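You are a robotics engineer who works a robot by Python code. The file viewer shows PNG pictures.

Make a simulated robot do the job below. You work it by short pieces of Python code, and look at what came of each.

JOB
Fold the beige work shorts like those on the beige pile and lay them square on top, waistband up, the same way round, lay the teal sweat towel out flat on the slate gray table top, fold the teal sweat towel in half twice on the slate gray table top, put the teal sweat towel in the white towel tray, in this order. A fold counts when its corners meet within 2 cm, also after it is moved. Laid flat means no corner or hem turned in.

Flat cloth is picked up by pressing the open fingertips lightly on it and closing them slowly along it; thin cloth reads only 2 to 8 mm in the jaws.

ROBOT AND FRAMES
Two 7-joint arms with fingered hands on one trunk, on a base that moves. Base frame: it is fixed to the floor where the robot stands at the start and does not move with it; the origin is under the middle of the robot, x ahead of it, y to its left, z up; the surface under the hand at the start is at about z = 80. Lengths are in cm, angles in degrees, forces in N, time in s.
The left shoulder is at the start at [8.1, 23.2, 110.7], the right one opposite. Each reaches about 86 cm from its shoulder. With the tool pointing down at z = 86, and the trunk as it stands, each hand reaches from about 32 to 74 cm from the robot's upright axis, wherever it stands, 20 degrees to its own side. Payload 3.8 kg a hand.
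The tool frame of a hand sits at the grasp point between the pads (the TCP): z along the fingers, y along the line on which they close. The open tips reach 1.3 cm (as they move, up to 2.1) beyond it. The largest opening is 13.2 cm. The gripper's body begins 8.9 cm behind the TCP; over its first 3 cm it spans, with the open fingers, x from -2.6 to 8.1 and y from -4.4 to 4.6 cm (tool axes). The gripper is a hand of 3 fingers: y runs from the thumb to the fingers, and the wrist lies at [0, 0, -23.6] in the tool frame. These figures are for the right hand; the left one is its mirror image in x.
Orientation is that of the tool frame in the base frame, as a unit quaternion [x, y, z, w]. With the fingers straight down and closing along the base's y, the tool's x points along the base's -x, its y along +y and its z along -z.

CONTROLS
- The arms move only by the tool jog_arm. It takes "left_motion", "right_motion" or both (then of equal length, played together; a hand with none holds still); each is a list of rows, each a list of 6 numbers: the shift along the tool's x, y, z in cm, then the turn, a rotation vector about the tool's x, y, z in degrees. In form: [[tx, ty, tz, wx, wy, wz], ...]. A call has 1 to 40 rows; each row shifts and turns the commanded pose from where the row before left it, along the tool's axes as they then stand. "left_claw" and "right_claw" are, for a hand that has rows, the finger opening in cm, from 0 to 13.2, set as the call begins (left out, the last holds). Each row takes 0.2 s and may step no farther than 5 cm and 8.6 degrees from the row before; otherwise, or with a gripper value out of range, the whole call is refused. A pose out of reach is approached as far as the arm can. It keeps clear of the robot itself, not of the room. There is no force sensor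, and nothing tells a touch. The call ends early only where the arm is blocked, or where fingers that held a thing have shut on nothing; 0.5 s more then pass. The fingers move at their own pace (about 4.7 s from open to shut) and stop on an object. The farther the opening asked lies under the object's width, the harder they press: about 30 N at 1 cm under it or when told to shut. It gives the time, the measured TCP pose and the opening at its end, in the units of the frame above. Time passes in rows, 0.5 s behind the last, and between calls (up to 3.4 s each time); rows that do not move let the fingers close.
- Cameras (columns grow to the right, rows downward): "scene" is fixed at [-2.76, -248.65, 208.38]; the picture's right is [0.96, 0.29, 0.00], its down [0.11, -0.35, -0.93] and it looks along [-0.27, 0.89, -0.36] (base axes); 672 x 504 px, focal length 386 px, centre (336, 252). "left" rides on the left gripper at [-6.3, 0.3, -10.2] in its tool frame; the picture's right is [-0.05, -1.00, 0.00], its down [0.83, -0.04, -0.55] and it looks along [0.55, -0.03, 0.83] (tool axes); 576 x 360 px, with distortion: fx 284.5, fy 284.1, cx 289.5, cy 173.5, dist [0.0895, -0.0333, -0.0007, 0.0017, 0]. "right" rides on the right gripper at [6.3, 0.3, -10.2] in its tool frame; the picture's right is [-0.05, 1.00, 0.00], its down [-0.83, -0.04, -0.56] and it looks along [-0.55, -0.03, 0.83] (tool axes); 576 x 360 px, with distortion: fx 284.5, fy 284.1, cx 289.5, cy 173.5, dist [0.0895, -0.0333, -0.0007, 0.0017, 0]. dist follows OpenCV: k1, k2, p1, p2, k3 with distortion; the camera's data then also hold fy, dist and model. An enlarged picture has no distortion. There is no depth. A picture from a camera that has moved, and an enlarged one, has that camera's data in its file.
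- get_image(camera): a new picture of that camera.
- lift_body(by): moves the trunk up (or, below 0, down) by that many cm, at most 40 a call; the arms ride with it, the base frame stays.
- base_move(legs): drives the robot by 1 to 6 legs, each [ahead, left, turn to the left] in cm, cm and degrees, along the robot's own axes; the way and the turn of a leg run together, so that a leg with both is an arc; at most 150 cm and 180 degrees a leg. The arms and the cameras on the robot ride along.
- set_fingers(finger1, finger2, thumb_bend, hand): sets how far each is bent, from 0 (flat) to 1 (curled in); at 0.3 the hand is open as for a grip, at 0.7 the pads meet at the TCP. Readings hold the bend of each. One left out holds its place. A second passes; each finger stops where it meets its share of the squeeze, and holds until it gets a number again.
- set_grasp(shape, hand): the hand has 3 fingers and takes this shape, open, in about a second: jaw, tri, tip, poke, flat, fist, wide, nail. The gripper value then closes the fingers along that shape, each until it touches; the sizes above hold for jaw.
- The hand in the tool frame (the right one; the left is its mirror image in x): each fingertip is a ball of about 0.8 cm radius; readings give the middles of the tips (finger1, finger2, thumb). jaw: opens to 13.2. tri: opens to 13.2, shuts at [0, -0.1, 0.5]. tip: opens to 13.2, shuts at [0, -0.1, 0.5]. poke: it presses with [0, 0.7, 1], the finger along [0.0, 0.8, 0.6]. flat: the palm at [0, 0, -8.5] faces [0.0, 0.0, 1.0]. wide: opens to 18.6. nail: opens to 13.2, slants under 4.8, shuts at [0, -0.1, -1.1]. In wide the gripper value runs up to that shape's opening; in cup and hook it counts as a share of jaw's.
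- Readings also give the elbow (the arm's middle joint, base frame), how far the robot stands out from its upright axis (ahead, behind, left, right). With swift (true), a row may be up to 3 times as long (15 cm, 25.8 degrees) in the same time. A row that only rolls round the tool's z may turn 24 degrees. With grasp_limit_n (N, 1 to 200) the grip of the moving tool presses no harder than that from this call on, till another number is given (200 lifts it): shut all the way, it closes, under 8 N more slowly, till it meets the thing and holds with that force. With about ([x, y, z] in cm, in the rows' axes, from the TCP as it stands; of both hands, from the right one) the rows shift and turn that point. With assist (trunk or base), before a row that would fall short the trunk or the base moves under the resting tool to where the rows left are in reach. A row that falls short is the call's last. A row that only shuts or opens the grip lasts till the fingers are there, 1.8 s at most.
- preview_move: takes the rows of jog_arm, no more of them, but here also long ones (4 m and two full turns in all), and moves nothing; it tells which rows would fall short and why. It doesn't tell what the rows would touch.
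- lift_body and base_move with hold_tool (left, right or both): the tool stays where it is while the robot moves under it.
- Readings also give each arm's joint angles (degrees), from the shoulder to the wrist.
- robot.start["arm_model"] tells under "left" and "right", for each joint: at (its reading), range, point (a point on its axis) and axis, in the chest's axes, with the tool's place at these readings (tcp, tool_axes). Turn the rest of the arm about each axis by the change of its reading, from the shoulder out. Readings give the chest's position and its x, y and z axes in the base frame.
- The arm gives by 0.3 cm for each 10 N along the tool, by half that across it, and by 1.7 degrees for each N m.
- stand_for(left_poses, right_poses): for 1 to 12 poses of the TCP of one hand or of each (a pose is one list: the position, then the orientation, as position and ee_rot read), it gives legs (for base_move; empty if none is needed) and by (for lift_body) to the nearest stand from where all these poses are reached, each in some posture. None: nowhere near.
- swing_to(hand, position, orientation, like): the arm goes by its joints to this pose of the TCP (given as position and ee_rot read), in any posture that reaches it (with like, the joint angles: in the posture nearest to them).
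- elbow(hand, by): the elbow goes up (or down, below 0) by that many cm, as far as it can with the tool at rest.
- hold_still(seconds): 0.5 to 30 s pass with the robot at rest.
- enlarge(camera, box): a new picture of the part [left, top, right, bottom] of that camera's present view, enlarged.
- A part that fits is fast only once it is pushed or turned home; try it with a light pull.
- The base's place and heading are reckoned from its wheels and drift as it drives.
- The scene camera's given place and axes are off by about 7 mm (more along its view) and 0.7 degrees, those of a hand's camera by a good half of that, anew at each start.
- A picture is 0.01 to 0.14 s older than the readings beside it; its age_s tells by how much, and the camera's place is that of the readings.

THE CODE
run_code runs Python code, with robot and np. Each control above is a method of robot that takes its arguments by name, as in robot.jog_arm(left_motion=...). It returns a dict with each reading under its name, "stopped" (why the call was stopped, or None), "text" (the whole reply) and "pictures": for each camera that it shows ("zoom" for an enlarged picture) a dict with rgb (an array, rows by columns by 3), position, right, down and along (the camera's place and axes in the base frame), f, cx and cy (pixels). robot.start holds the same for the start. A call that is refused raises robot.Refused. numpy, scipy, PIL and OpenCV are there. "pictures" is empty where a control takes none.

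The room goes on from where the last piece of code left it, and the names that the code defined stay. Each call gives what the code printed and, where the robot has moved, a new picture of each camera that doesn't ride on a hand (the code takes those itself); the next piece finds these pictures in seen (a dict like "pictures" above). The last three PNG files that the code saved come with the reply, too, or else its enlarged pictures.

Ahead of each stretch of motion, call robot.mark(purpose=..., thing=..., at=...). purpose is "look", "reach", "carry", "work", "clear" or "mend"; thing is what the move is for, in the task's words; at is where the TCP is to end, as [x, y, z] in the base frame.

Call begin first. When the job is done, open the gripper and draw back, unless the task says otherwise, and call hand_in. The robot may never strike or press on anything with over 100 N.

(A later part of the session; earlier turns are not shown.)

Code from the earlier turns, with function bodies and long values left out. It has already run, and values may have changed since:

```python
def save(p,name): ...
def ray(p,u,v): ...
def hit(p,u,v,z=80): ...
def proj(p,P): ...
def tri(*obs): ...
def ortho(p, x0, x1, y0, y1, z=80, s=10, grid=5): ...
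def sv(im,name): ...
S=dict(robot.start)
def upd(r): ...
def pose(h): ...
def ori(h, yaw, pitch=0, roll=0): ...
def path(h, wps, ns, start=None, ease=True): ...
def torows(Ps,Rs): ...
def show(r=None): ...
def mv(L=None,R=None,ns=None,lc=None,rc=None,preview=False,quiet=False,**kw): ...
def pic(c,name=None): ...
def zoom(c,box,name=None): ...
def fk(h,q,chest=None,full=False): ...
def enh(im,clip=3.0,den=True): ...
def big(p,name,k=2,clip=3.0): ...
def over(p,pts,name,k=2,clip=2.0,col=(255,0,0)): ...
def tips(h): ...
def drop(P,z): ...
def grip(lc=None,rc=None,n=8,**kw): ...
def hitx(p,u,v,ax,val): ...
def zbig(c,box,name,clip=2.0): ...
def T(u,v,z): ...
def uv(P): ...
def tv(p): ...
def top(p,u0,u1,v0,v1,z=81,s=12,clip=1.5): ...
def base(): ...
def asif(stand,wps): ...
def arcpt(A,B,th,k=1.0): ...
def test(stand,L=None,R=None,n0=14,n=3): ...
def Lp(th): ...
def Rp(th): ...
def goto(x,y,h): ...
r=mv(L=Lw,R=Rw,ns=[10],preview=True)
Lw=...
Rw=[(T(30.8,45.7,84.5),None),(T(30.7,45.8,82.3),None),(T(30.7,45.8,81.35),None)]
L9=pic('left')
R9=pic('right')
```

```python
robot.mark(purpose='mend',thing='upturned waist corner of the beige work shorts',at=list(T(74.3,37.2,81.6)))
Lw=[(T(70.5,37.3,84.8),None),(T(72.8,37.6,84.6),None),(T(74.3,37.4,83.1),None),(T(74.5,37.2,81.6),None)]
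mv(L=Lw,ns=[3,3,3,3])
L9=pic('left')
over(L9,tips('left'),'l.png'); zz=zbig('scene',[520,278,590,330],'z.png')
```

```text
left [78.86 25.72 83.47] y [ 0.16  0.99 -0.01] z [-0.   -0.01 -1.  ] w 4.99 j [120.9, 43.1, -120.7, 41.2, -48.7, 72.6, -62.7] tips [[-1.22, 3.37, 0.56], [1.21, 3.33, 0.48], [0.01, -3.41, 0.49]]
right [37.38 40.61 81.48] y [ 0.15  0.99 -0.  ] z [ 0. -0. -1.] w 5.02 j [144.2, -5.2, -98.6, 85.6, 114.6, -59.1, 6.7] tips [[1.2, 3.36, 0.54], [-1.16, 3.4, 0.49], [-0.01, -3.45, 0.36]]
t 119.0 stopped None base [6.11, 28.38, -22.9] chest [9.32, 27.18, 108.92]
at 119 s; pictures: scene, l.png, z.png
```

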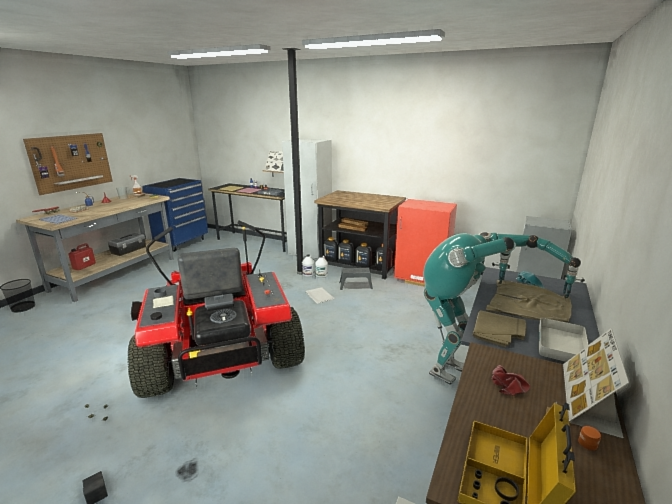

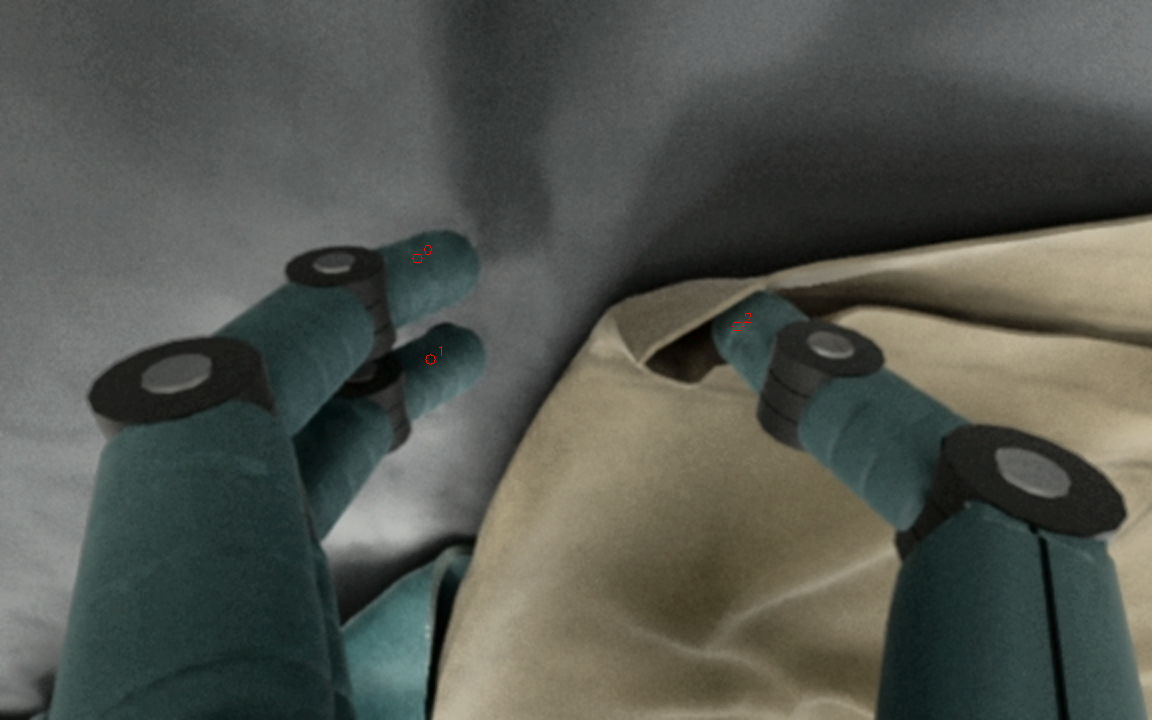

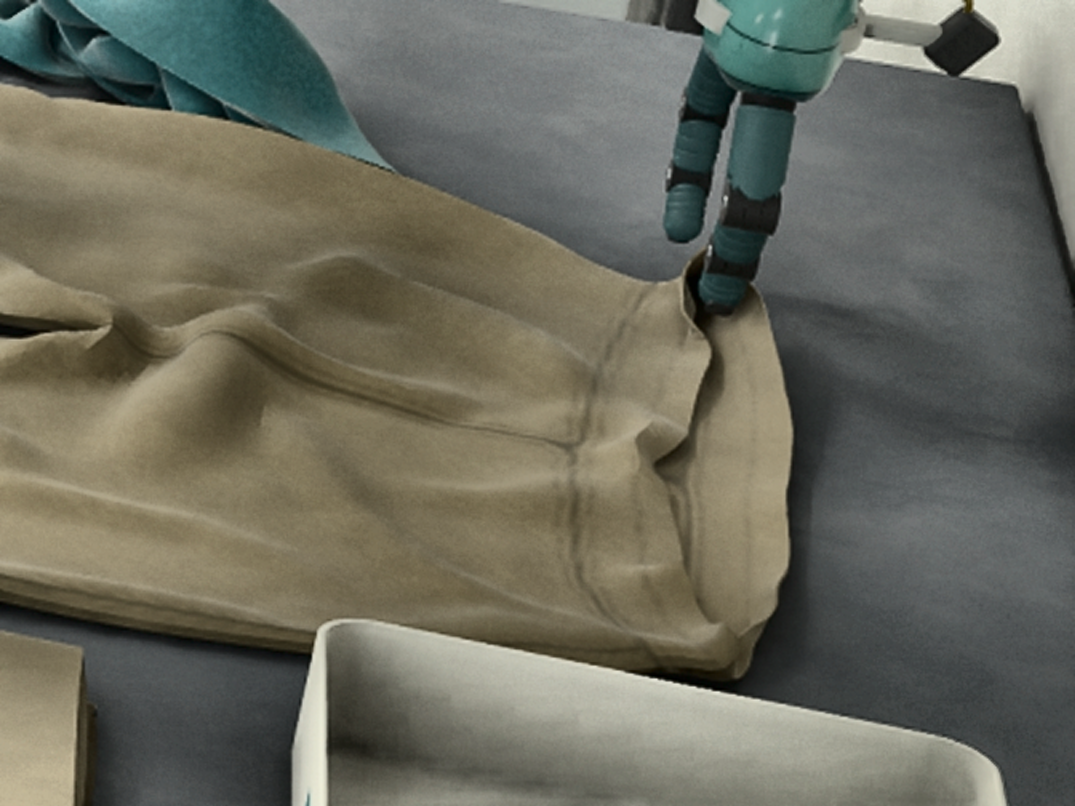

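```python
print(S['text'])
```

```text
t: 119.0
left_position: [78.86, 25.72, 83.47]
left_ee_rot: [0.079, 0.997, -0.003, -0.001]
left_grip_width: 4.99
left_shape: jaw
left_bend: [0.55, 0.55, 0.55]
left_fingertips: [[-1.22, 3.37, 0.56], [1.21, 3.33, 0.48], [0.01, -3.41, 0.49]]
left_joint angles: [120.9, 43.1, -120.7, 41.2, -48.7, 72.6, -62.7]
left_elbow: [54.29, 41.4, 114.1]
left hand out of reach, approached as far as the arm can: row 9 (row 9: the arm would meet the other arm; short by 0.7 cm and 0.0 degrees)
right_position: [37.38, 40.61, 81.48]
right_ee_rot: [0.075, 0.997, -0.002, 0.001]
right_grip_width: 5.02
right_shape: jaw
right_bend: [0.55, 0.55, 0.55]
right_fingertips: [[1.2, 3.36, 0.54], [-1.16, 3.4, 0.49], [-0.01, -3.45, 0.36]]
right_joint angles: [144.2, -5.2, -98.6, 85.6, 114.6, -59.1, 6.7]
right_elbow: [33.78, 14.69, 119.39]
left joints allow a turn about the tool's z of: [10.0, -240.0]
trunk travel left (down, up): [-38.9, 9.3]
robot x, y, heading: [6.11, 28.38, -22.9]
stands out: [77.0, 28.0, 38.0, 32.0]
chest position: [9.32, 27.18, 108.92]
chest axes: [[0.8346, -0.3503, -0.4251], [0.387, 0.9221, 0.0001], [0.3919, -0.1646, 0.9051]]
at 119 s; pictures: none, as the robot has not moved
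```

```python
_show=show
def show(r=None):
    for h in('left','right'):
        p,R=pose(h); M=R.as_matrix()
        print(h,'uvz',uv(p),'y',uv(M[:,1]),'z',uv(M[:,2]),'w',S[h+'_grip_width'],'j',S[h+'_joint angles'])
    print('t',S['t'],'stopped',S.get('stopped'),'base',S['robot x, y, heading'])
    for l in S['text'].split('\n'):
        if 'out of reach' in l or 'block' in l or 'short' in l or 'bump' in l or 'slip' in l or 'nothing' in l: print('!!',l)
robot.mark(purpose='reach',thing='left waist corner of the beige work shorts',at=list(T(70.6,36.5,81.5)))
Lw=[(T(72.5,36.8,85.5),ori('left',171,-2,0)),(T(70.7,36.6,84.5),ori('left',171,-3,0)),(T(70.6,36.5,81.45),ori('left',171,-3,0))]
mv(L=Lw,ns=[2,2,4])
L9=pic('left'); over(L9,tips('left'),'l.png')
```

```text
left uvz [70.58 36.42 81.84] y [ 0.01  1.   -0.01] z [ 0.05 -0.01 -1.  ] w 4.96 j [125.6, 49.4, -123.6, 63.0, -54.8, 60.5, -50.0]
right uvz [30.7  45.88 81.48] y [-0.01  1.   -0.  ] z [ 0. -0. -1.] w 5.09 j [144.2, -5.2, -98.7, 85.6, 114.5, -59.0, 6.7]
t 120.9 stopped None base [6.11, 28.38, -22.9]
at 121 s; pictures: scene, l.png
```

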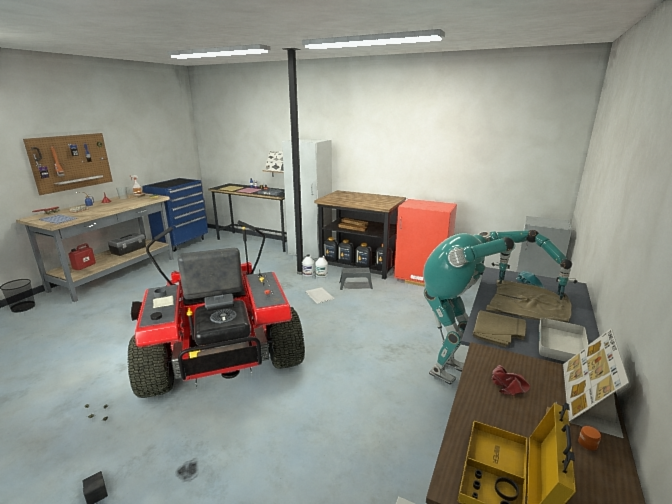

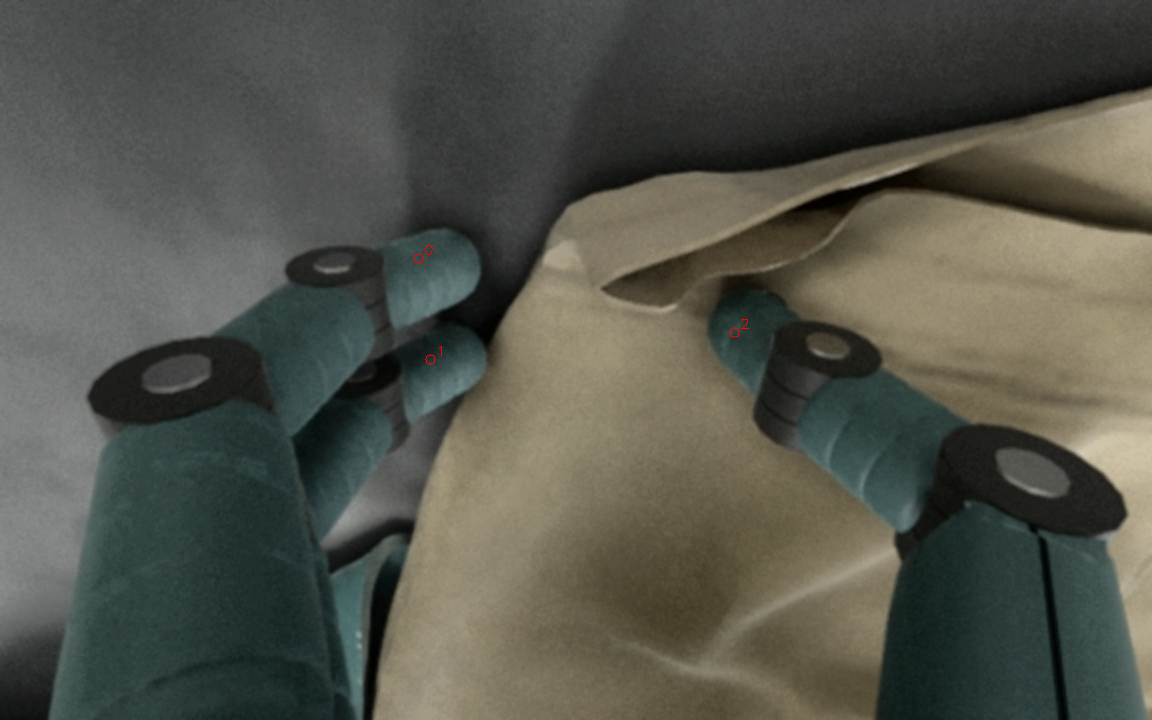

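```python
grip(0,0,n=2)
robot.mark(purpose='work',thing='fold the beige work shorts leg on leg',at=list(T(28,-1,84)))
Lw=[(T(70.5,33.5,88),ori('left',171,-14,2)),(T(70.3,29,92.5),ori('left',171,-22,5))]
Rw=[(T(30.6,42.5,90),ori('right',-9,0,18)),(T(30.2,36,97.5),ori('right',-9,0,32))]
r=mv(L=Lw,R=Rw,ns=[5,5],preview=True)
if 'every row is in reach' in r['text']:
    mv(L=Lw,R=Rw,ns=[5,5])
    L9=pic('left'); R9=pic('right')
    over(L9,[],'l.png'); over(R9,[],'r.png'); zz=zbig('scene',[470,255,590,340],'z.png')
```

```text
left uvz [70.56 36.37 81.67] y [ 0.01  1.   -0.01] z [ 0.05 -0.01 -1.  ] w 1.06 j [125.5, 49.2, -123.7, 63.0, -54.8, 60.5, -49.9]
right uvz [30.74 45.81 81.49] y [-0.01  1.   -0.  ] z [ 0. -0. -1.] w 0.13 j [144.2, -5.1, -98.6, 85.7, 114.5, -59.0, 6.7]
t 124.3 stopped None base [6.11, 28.38, -22.9]
left_motion 10 max step 1.65 turn 2.19
right_motion 10 max step 2.42 turn 3.62
every row is in reach
left fingertips at the last pose, as now bent (base frame): [[75.2, 17.4, 92.4], [73.0, 17.9, 91.6], [73.7, 15.9, 92.1]]
right fingertips at the last pose, as now bent (base frame): [[34.3, 31.7, 97.1], [36.6, 31.3, 97.1], [35.2, 30.1, 96.4]]
left uvz [70.31 29.06 92.2 ] y [ 0.03  1.   -0.07] z [ 0.37 -0.08 -0.92] w 1.02 j [142.1, 51.9, -125.6, 83.3, -72.3, 49.5, -25.1]
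right uvz [30.19 36.02 97.36] y [0.01 0.85 0.53] z [ 0.    0.53 -0.85] w 0.13 j [143.1, 41.8, -90.0, 127.1, 107.9, -37.1, 9.1]
t 126.8 stopped None base [6.11, 28.38, -22.9]
at 127 s; pictures: scene, l.png, r.png, z.png
```

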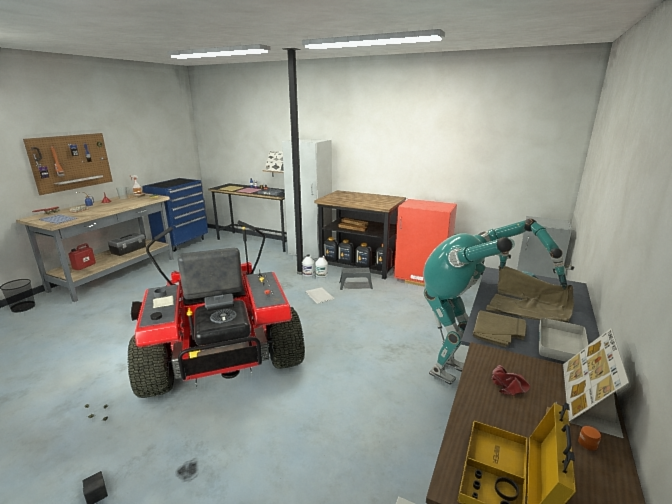

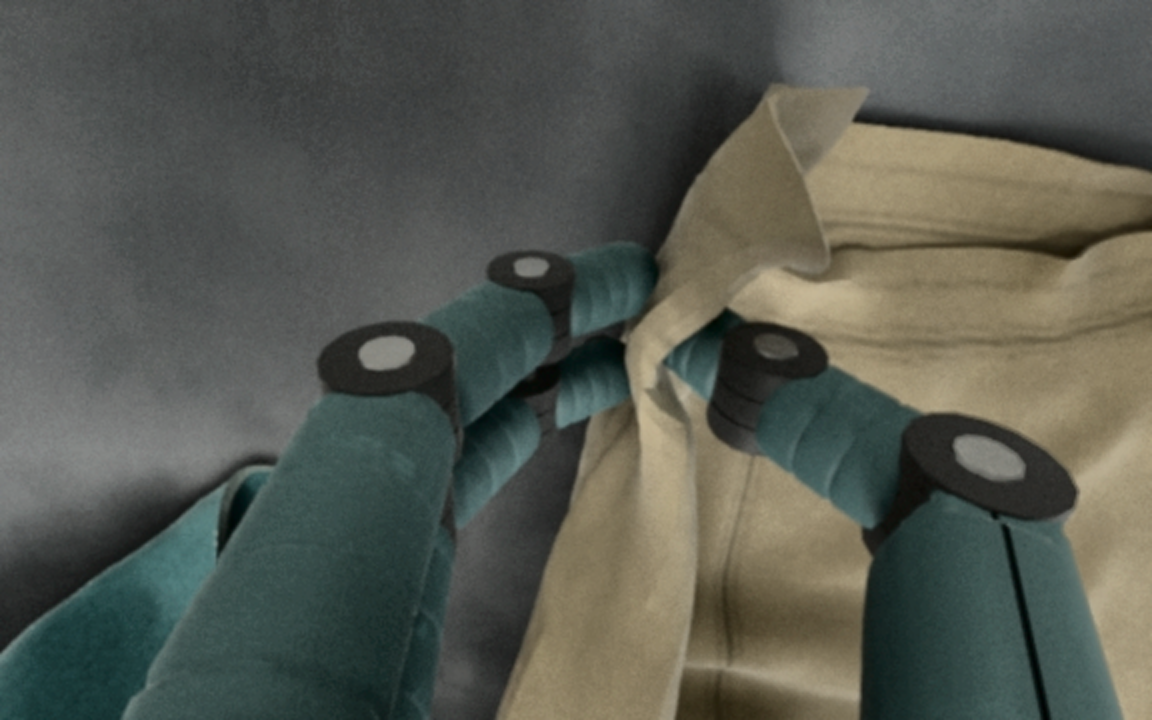

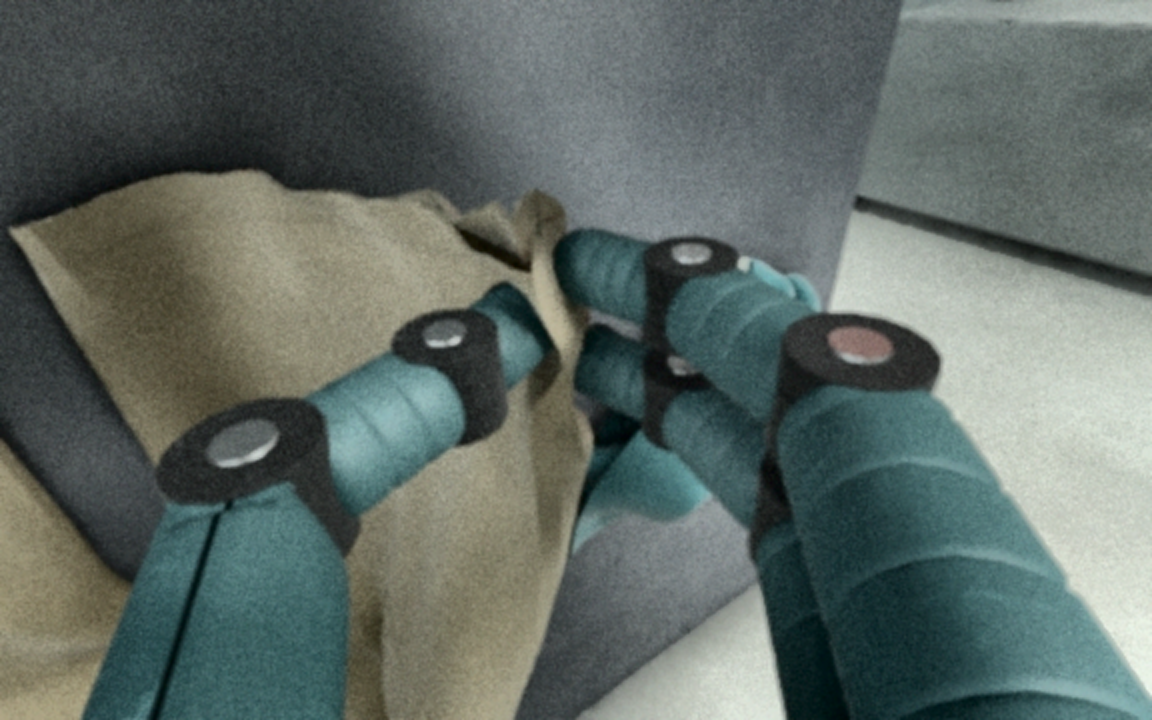

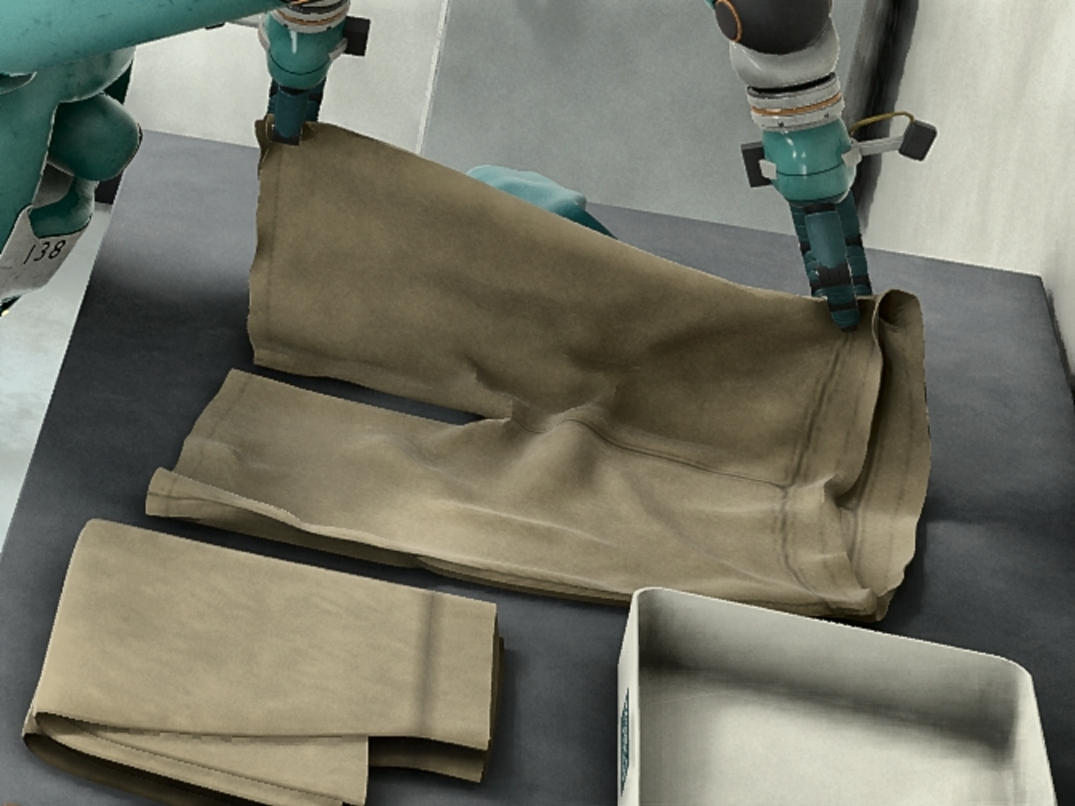

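```python
def wp(th): 
    t=np.radians(th); return (T(70.4-0.5*th/180,19.3+14.8*np.cos(t),81.8+14.8*np.sin(t)),ori('left',171,-(8+20*np.sin(t)+10*th/180),16*th/180))
def hp(th):
    t=np.radians(th); return (T(30.6-1.8*th/180,20.5+23*np.cos(t),81.8+23.5*np.sin(t)),ori('right',-9,0,np.interp(th,[0,30,60,120,180],[0,22,38,38,22])))
th_=(70,90,112,135,158)
Lw=[wp(t) for t in th_]; Rw=[hp(t) for t in th_]
r=mv(L=Lw,R=Rw,ns=[5,4,4,4,5],preview=True)
if 'every row is in reach' in r['text']:
    mv(L=Lw,R=Rw,ns=[5,4,4,4,5])
    L9=pic('left'); R9=pic('right')
    over(L9,[],'l.png'); over(R9,[],'r.png'); zz=zbig('scene',[470,255,590,340],'z.png')
```

```text
left_motion 22 max step 1.57 turn 1.79
right_motion 22 max step 2.46 turn 1.23
every row is in reach
left fingertips at the last pose, as now bent (base frame): [[71.2, -5.8, 87.6], [69.1, -5.3, 86.6], [69.7, -7.2, 87.5]]
right fingertips at the last pose, as now bent (base frame): [[27.4, -4.5, 90.5], [29.8, -4.9, 90.5], [28.3, -6.1, 90.0]]
left uvz [69.83  5.42 87.3 ] y [ 0.1   0.97 -0.22] z [ 0.4  -0.24 -0.89] w 1.02 j [127.2, 18.6, -109.9, 44.9, -72.6, 50.9, -25.8]
right uvz [29.06 -0.82 90.88] y [0.   0.88 0.47] z [ 0.01  0.47 -0.88] w 0.13 j [104.0, 106.3, -80.4, 133.6, 124.3, -62.1, -62.0]
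t 131.7 stopped None base [6.11, 28.38, -22.9]
at 132 s; pictures: scene, l.png, r.png, z.png
```

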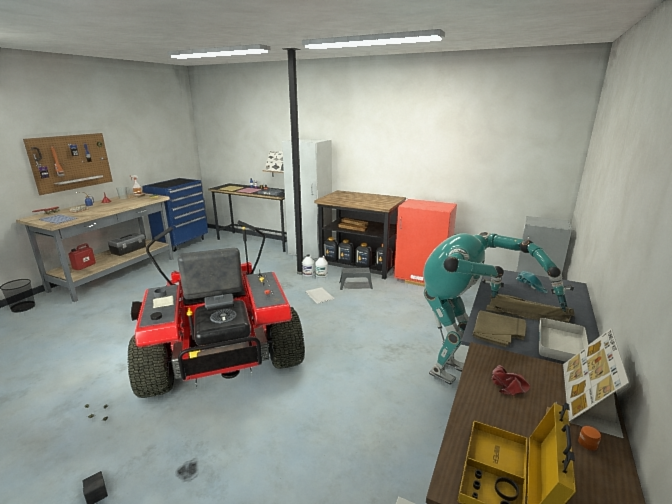

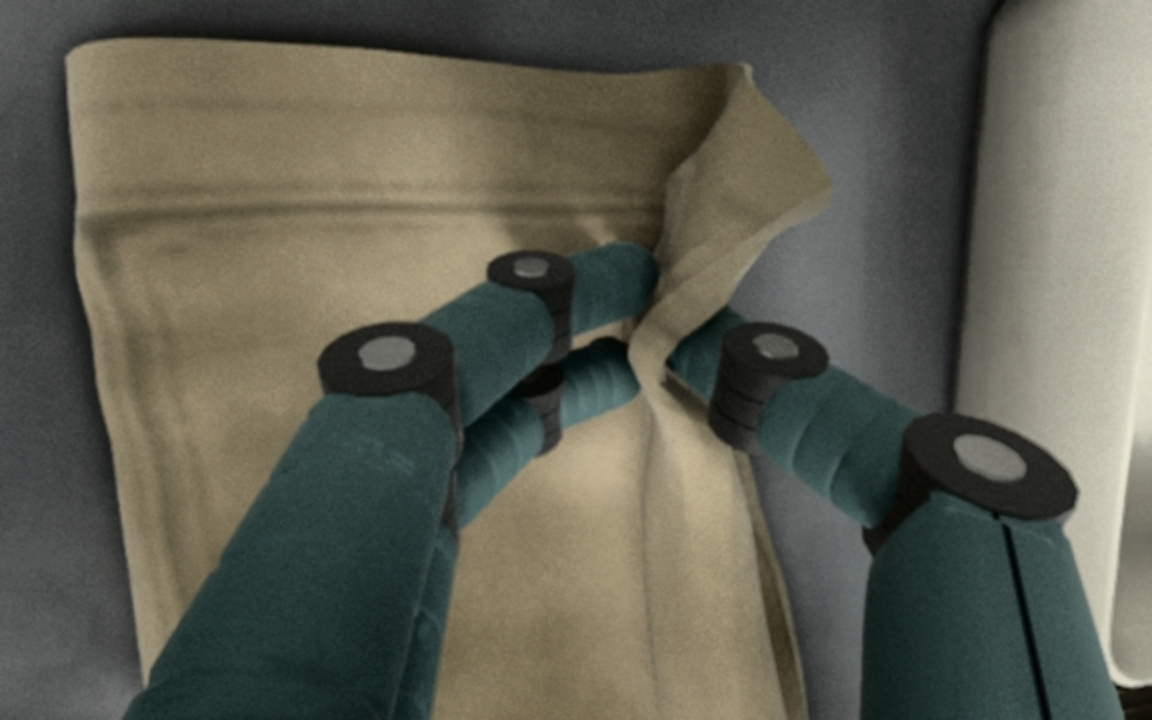

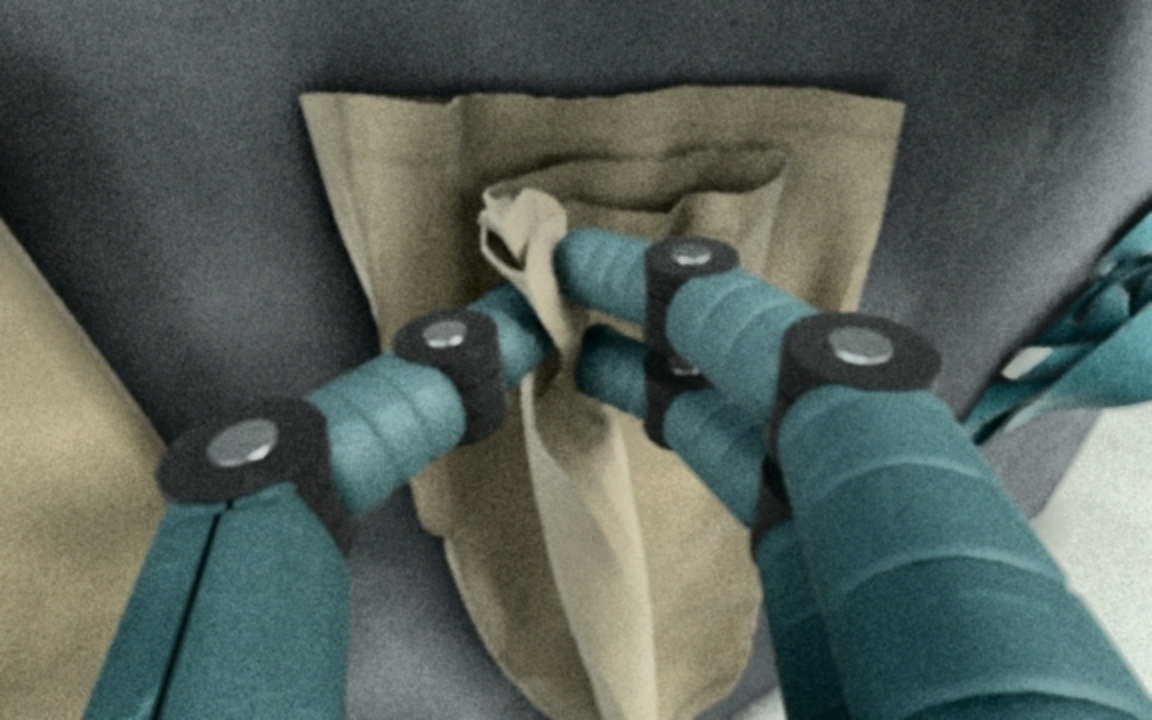

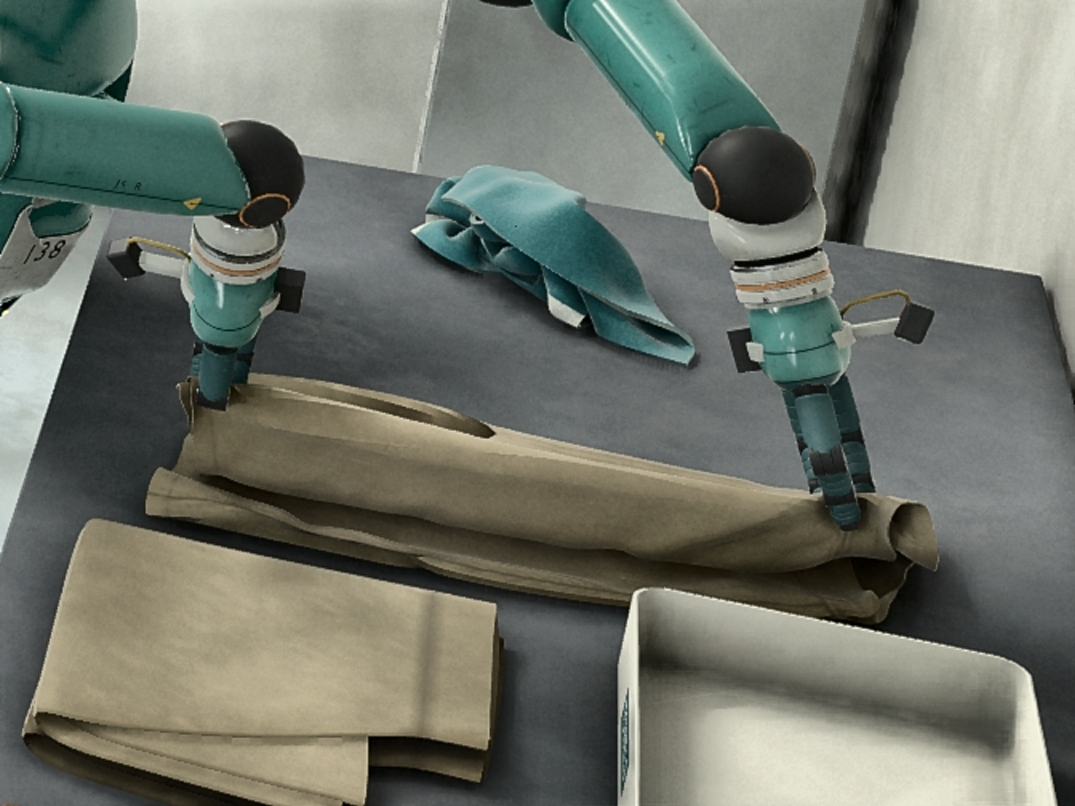

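```python
for n,q in [('R inner',(905,103)),('R outer',(302,95)),('L inner',(785,155)),('L inner2',(780,178))]:
    print(n,[uv(hit(R9,q[0]/2,q[1]/2,z)) for z in(80.7,82,83.5)])
for n,q in [('fold waist',(68,55)),('corner',(830,188)),('c2',(748,65))]:
    print(n,[uv(hit(L9,q[0]/2,q[1]/2,z)) for z in(81,83,85,87)])
print(uv(tri((L9,415,94),(zz,937/1.6,568/1.6))[0]),uv(tri((R9,151,47),(zz,148/1.6,512/1.6))[0]))
print('wR',[uv(hit(zz,880/1.6,618/1.6,z)) for z in(80.5,81.5)], uv(hit(zz,870/1.6,598/1.6,82.5)))
z1=zbig('right',[200,20,480,195],'z1.png'); z2=zbig('scene',[470,285,530,330],'z2.png')
```

```text
R inner [array([29.7 , 22.05, 80.7 ]), array([29.23, 20.21, 82.  ]), array([28.69, 18.07, 83.5 ])]
R outer [array([25.64, -4.19, 80.7 ]), array([25.44, -4.27, 82.  ]), array([25.21, -4.37, 83.5 ])]
L inner [array([30.71, 14.87, 80.7 ]), array([30.17, 13.5 , 82.  ]), array([29.55, 11.93, 83.5 ])]
L inner2 [array([31.72, 14.78, 80.7 ]), array([31.12, 13.43, 82.  ]), array([30.42, 11.86, 83.5 ])]
fold waist [array([76.59, 16.13, 81.  ]), array([76.03, 15.24, 83.  ]), array([75.46, 14.35, 85.  ]), array([74.9 , 13.46, 87.  ])]
corner [array([72.91, -5.09, 81.  ]), array([72.76, -3.59, 83.  ]), array([72.61, -2.1 , 85.  ]), array([72.46, -0.6 , 87.  ])]
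c2 [array([76.76, -2.  , 81.  ]), array([76.18, -0.85, 83.  ]), array([75.6,  0.3, 85. ]), array([75.02,  1.45, 87.  ])]
[74.53 -0.32 87.96] [26.5  -4.14 82.02]
wR [array([75.15,  5.82, 80.5 ]), array([74.84,  3.85, 81.5 ])] [74.09  4.59 82.5 ]
at 132 s; pictures: z1.png, z2.png
```

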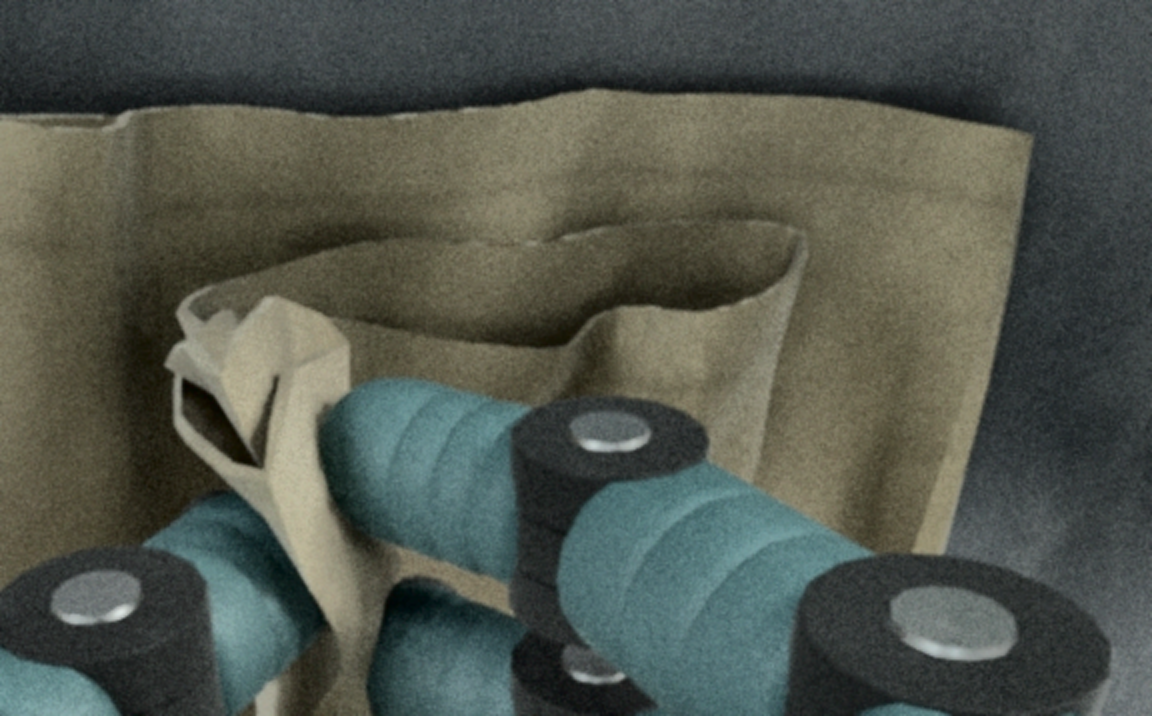

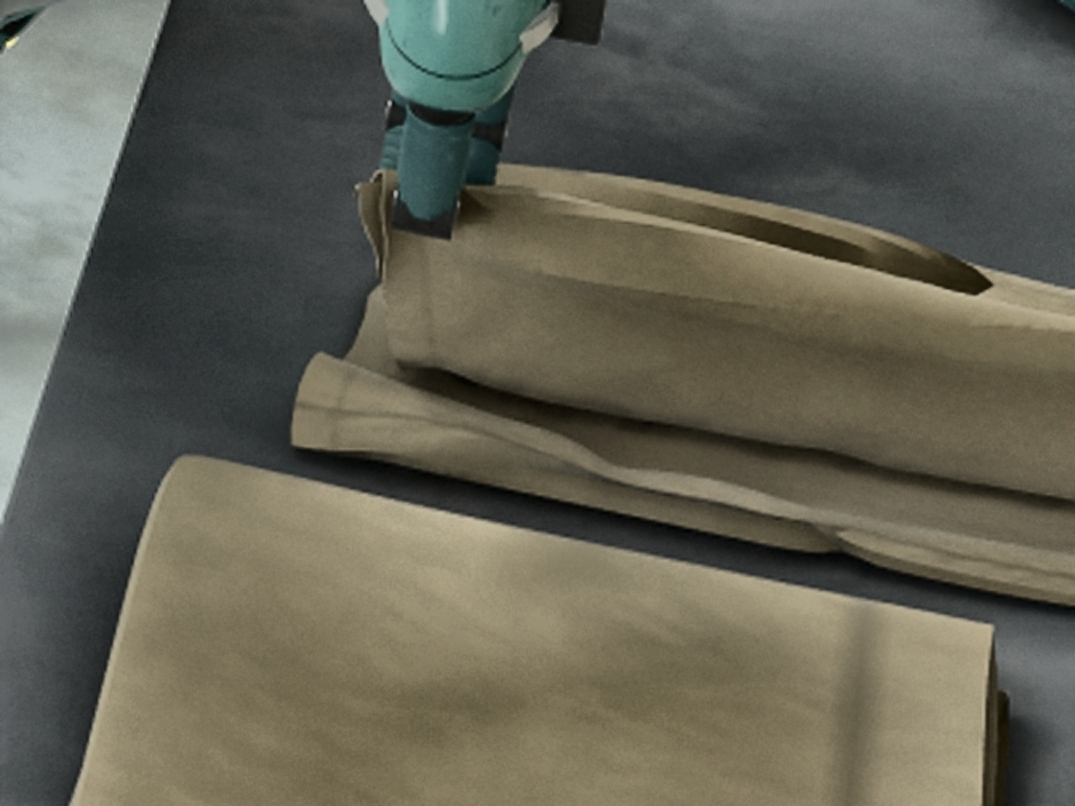

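```python
robot.mark(purpose='mend',thing='fold the beige work shorts leg on leg',at=list(T(28.3,2,86)))
Lw=[(T(70,14,94),ori('left',171,-26,8)),(T(70.3,27,93),ori('left',171,-22,4)),(T(70.3,24,90.5),ori('left',171,-18,3)),(T(70,15,87),ori('left',171,-16,3)),(T(69.8,8,85.5),ori('left',171,-16,3))]
Rw=[(T(29.5,13,102),ori('right',-9,0,34)),(T(30,30,104),ori('right',-9,0,36)),(T(29.8,26,99),ori('right',-9,0,36)),(T(29,13,89.5),ori('right',-9,0,36)),(T(28.4,2,86.5),ori('right',-9,0,36))]
ns=[7,7,4,7,7]
r=mv(L=Lw,R=Rw,ns=ns,preview=True)
if 'every row is in reach' in r['text']:
    mv(L=Lw,R=Rw,ns=ns)
    L9=pic('left'); R9=pic('right')
    over(L9,[],'l.png'); over(R9,[],'r.png'); zz=zbig('scene',[470,255,590,340],'z.png')
```

```text
left_motion 32 max step 2.48 turn 1.03
right_motion 32 max step 3.25 turn 0.88
left hand would fall short: row 31, 32 (row 31: the arm is stretched; short by 0.5 cm and 0.0 degrees; the last pose is in reach with the trunk moved by -5.0 cm; with assist the robot looks for a place from which the rows are in reach)
left fingertips at the last pose, as now bent (base frame): [[71.6, -3.2, 85.5], [69.3, -2.7, 85.0], [70.2, -4.7, 85.4]]
right fingertips at the last pose, as now bent (base frame): [[27.1, -1.6, 86.2], [29.5, -2.0, 86.2], [28.1, -3.1, 85.4]]
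at 132 s; pictures: scene
```

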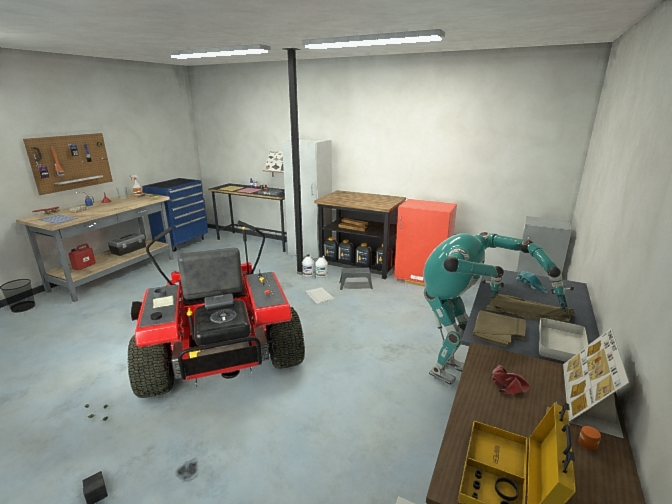

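```python
Lw=[(T(70,14,94),ori('left',171,-26,8)),(T(70.3,27,93),ori('left',171,-22,4)),(T(70.3,24,90.5),ori('left',171,-20,3)),(T(70,15,87),ori('left',171,-22,4)),(T(69.8,8,85.5),ori('left',171,-26,5))]
r=mv(L=Lw,R=Rw,ns=ns,preview=True)
if 'every row is in reach' in r['text']:
    mv(L=Lw,R=Rw,ns=ns)
    L9=pic('left'); R9=pic('right')
    over(L9,[],'l.png'); over(R9,[],'r.png'); zz=zbig('scene',[470,255,590,340],'z.png')
```

```text
left_motion 32 max step 2.48 turn 0.88
right_motion 32 max step 3.25 turn 0.88
every row is in reach
left fingertips at the last pose, as now bent (base frame): [[71.6, -3.2, 85.7], [69.4, -2.8, 84.8], [70.2, -4.7, 85.4]]
right fingertips at the last pose, as now bent (base frame): [[27.1, -1.6, 86.2], [29.5, -2.0, 86.2], [28.1, -3.1, 85.4]]
left uvz [69.75  8.   85.32] y [ 0.05  1.   -0.08] z [ 0.43 -0.1  -0.9 ] w 1.02 j [127.7, 16.2, -114.7, 45.0, -75.1, 55.2, -20.9]
right uvz [28.48  2.02 86.44] y [0.   0.81 0.58] z [ 0.    0.58 -0.81] w 0.13 j [101.3, 103.5, -90.3, 134.5, 125.3, -49.5, -69.3]
t 138.6 stopped None base [6.11, 28.38, -22.9]
at 139 s; pictures: scene, l.png, r.png, z.png
```

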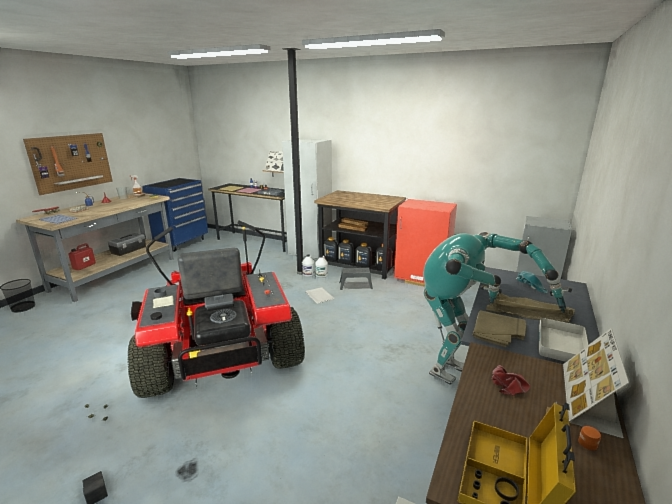

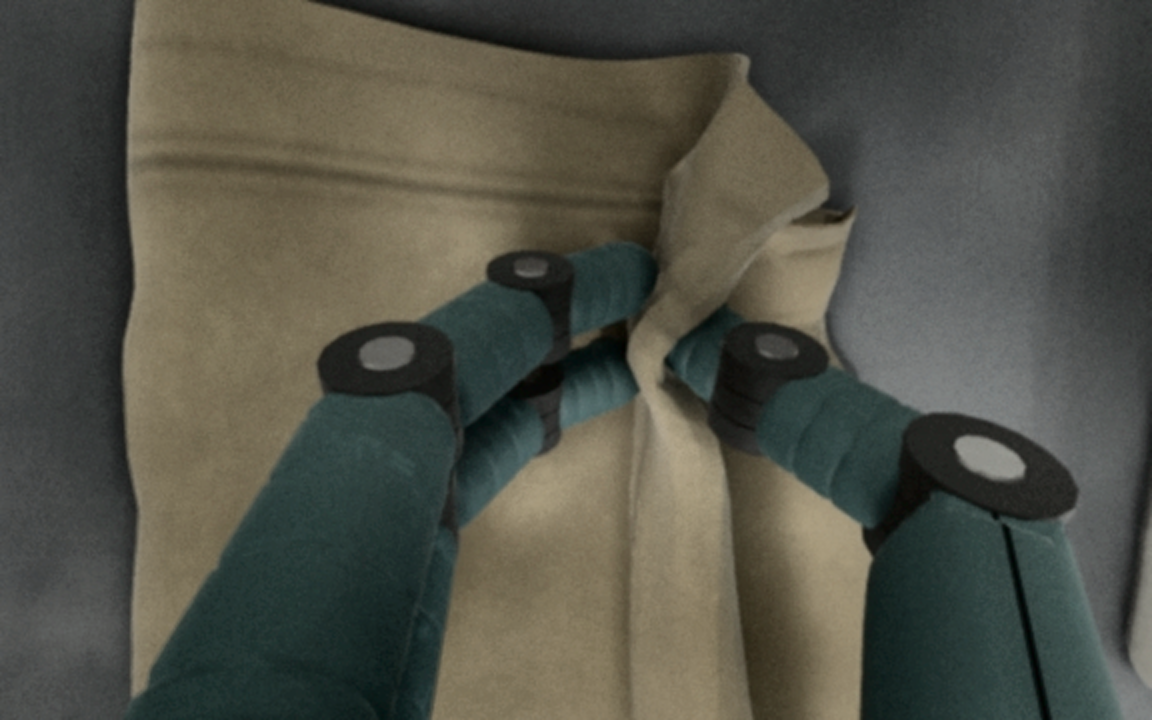

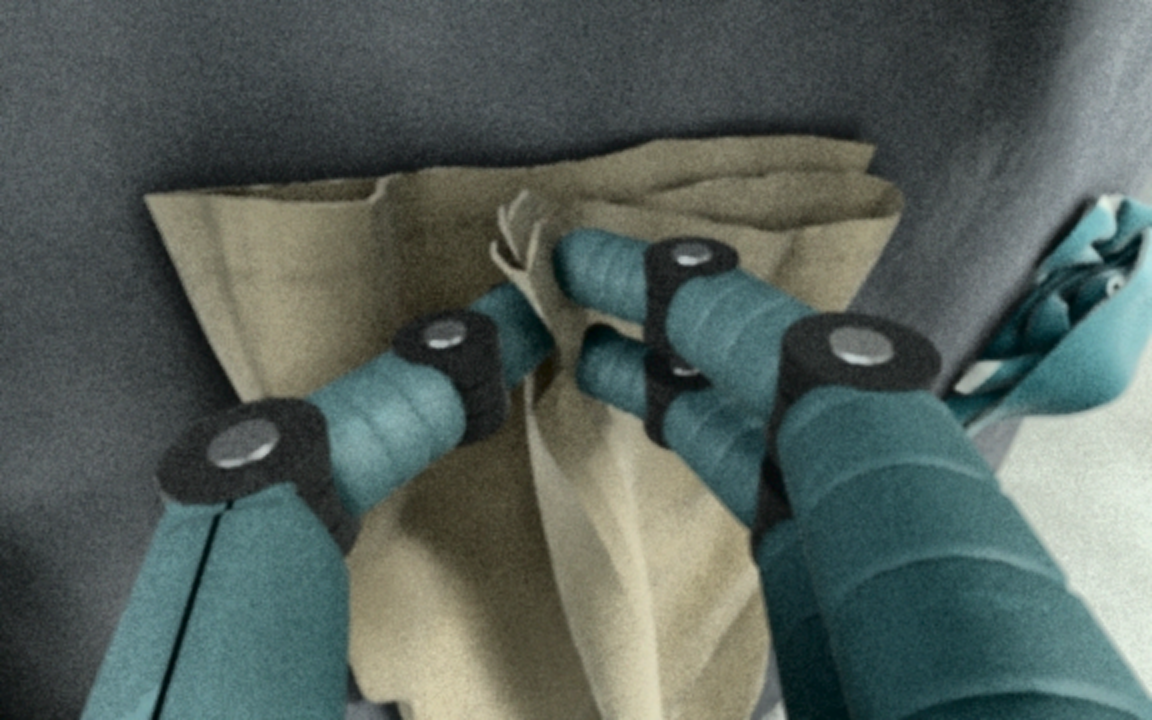

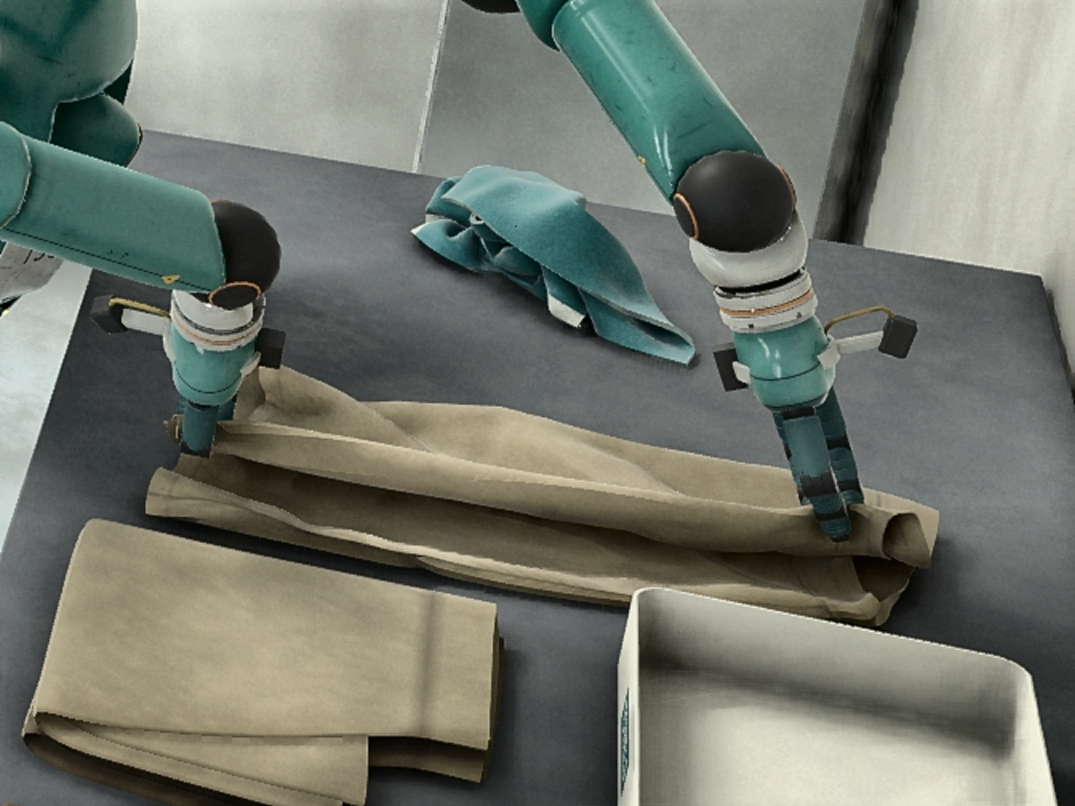

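```python
def t2(*obs):
    P,e=tri(*[(p,u/k,v/k) for p,u,v,k in obs]); return uv(P),e
print(t2((L9,830,190,2),(zz,900,513,1.6)), t2((L9,830,190,2),(zz,885,555,1.6)), t2((L9,745,60,2),(zz,935,565,1.6)),t2((L9,745,60,2),(zz,910,512,1.6)))
print('lower wR',t2((L9,853,207,2),(zz,872,597,1.6)),t2((L9,853,207,2),(zz,882,622,1.6)))
print('fold',[uv(hit(L9,130/2,160/2,z)) for z in(81,82,83)])
for n,q in [('R inner',(873,146)),('R outer',(146,197)),('L inner',(901,195)),('L outer',(524,190))]:
    print(n,[uv(hit(R9,q[0]/2,q[1]/2,z)) for z in(80.7,82,83.5,87)])
z1=zbig('scene',[540,295,585,330],'z1.png'); z2=zbig('left',[300,10,460,150],'z2.png')
```

```text
(array([73.34,  4.69, 89.14]), [1.27, 1.27]) (array([73.27,  3.3 , 86.5 ]), [0.87, 0.87]) (array([76.21,  4.67, 85.54]), [1.21, 1.21]) (array([74.66,  5.95, 88.69]), [0.74, 0.74])
lower wR (array([73.02,  1.44, 84.11]), [0.68, 0.68]) (array([73.48,  0.59, 82.78]), [1.01, 1.01])
fold [array([73.51, 18.64, 81.  ]), array([73.36, 18.06, 82.  ]), array([73.2 , 17.48, 83.  ])]
R inner [array([30.  , 21.98, 80.7 ]), array([29.28, 19.62, 82.  ]), array([28.44, 16.9 , 83.5 ]), array([26.49, 10.54, 87.  ])]
R outer [array([25.7 , -4.26, 80.7 ]), array([25.37, -4.22, 82.  ]), array([24.99, -4.16, 83.5 ]), array([24.1 , -4.04, 87.  ])]
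L inner [array([33.16, 25.63, 80.7 ]), array([32.15, 22.93, 82.  ]), array([30.98, 19.83, 83.5 ]), array([28.25, 12.57, 87.  ])]
L outer [array([27.49,  4.13, 80.7 ]), array([27.  ,  3.41, 82.  ]), array([26.43,  2.57, 83.5 ]), array([25.1 ,  0.62, 87.  ])]
at 139 s; pictures: z1.png, z2.png
```

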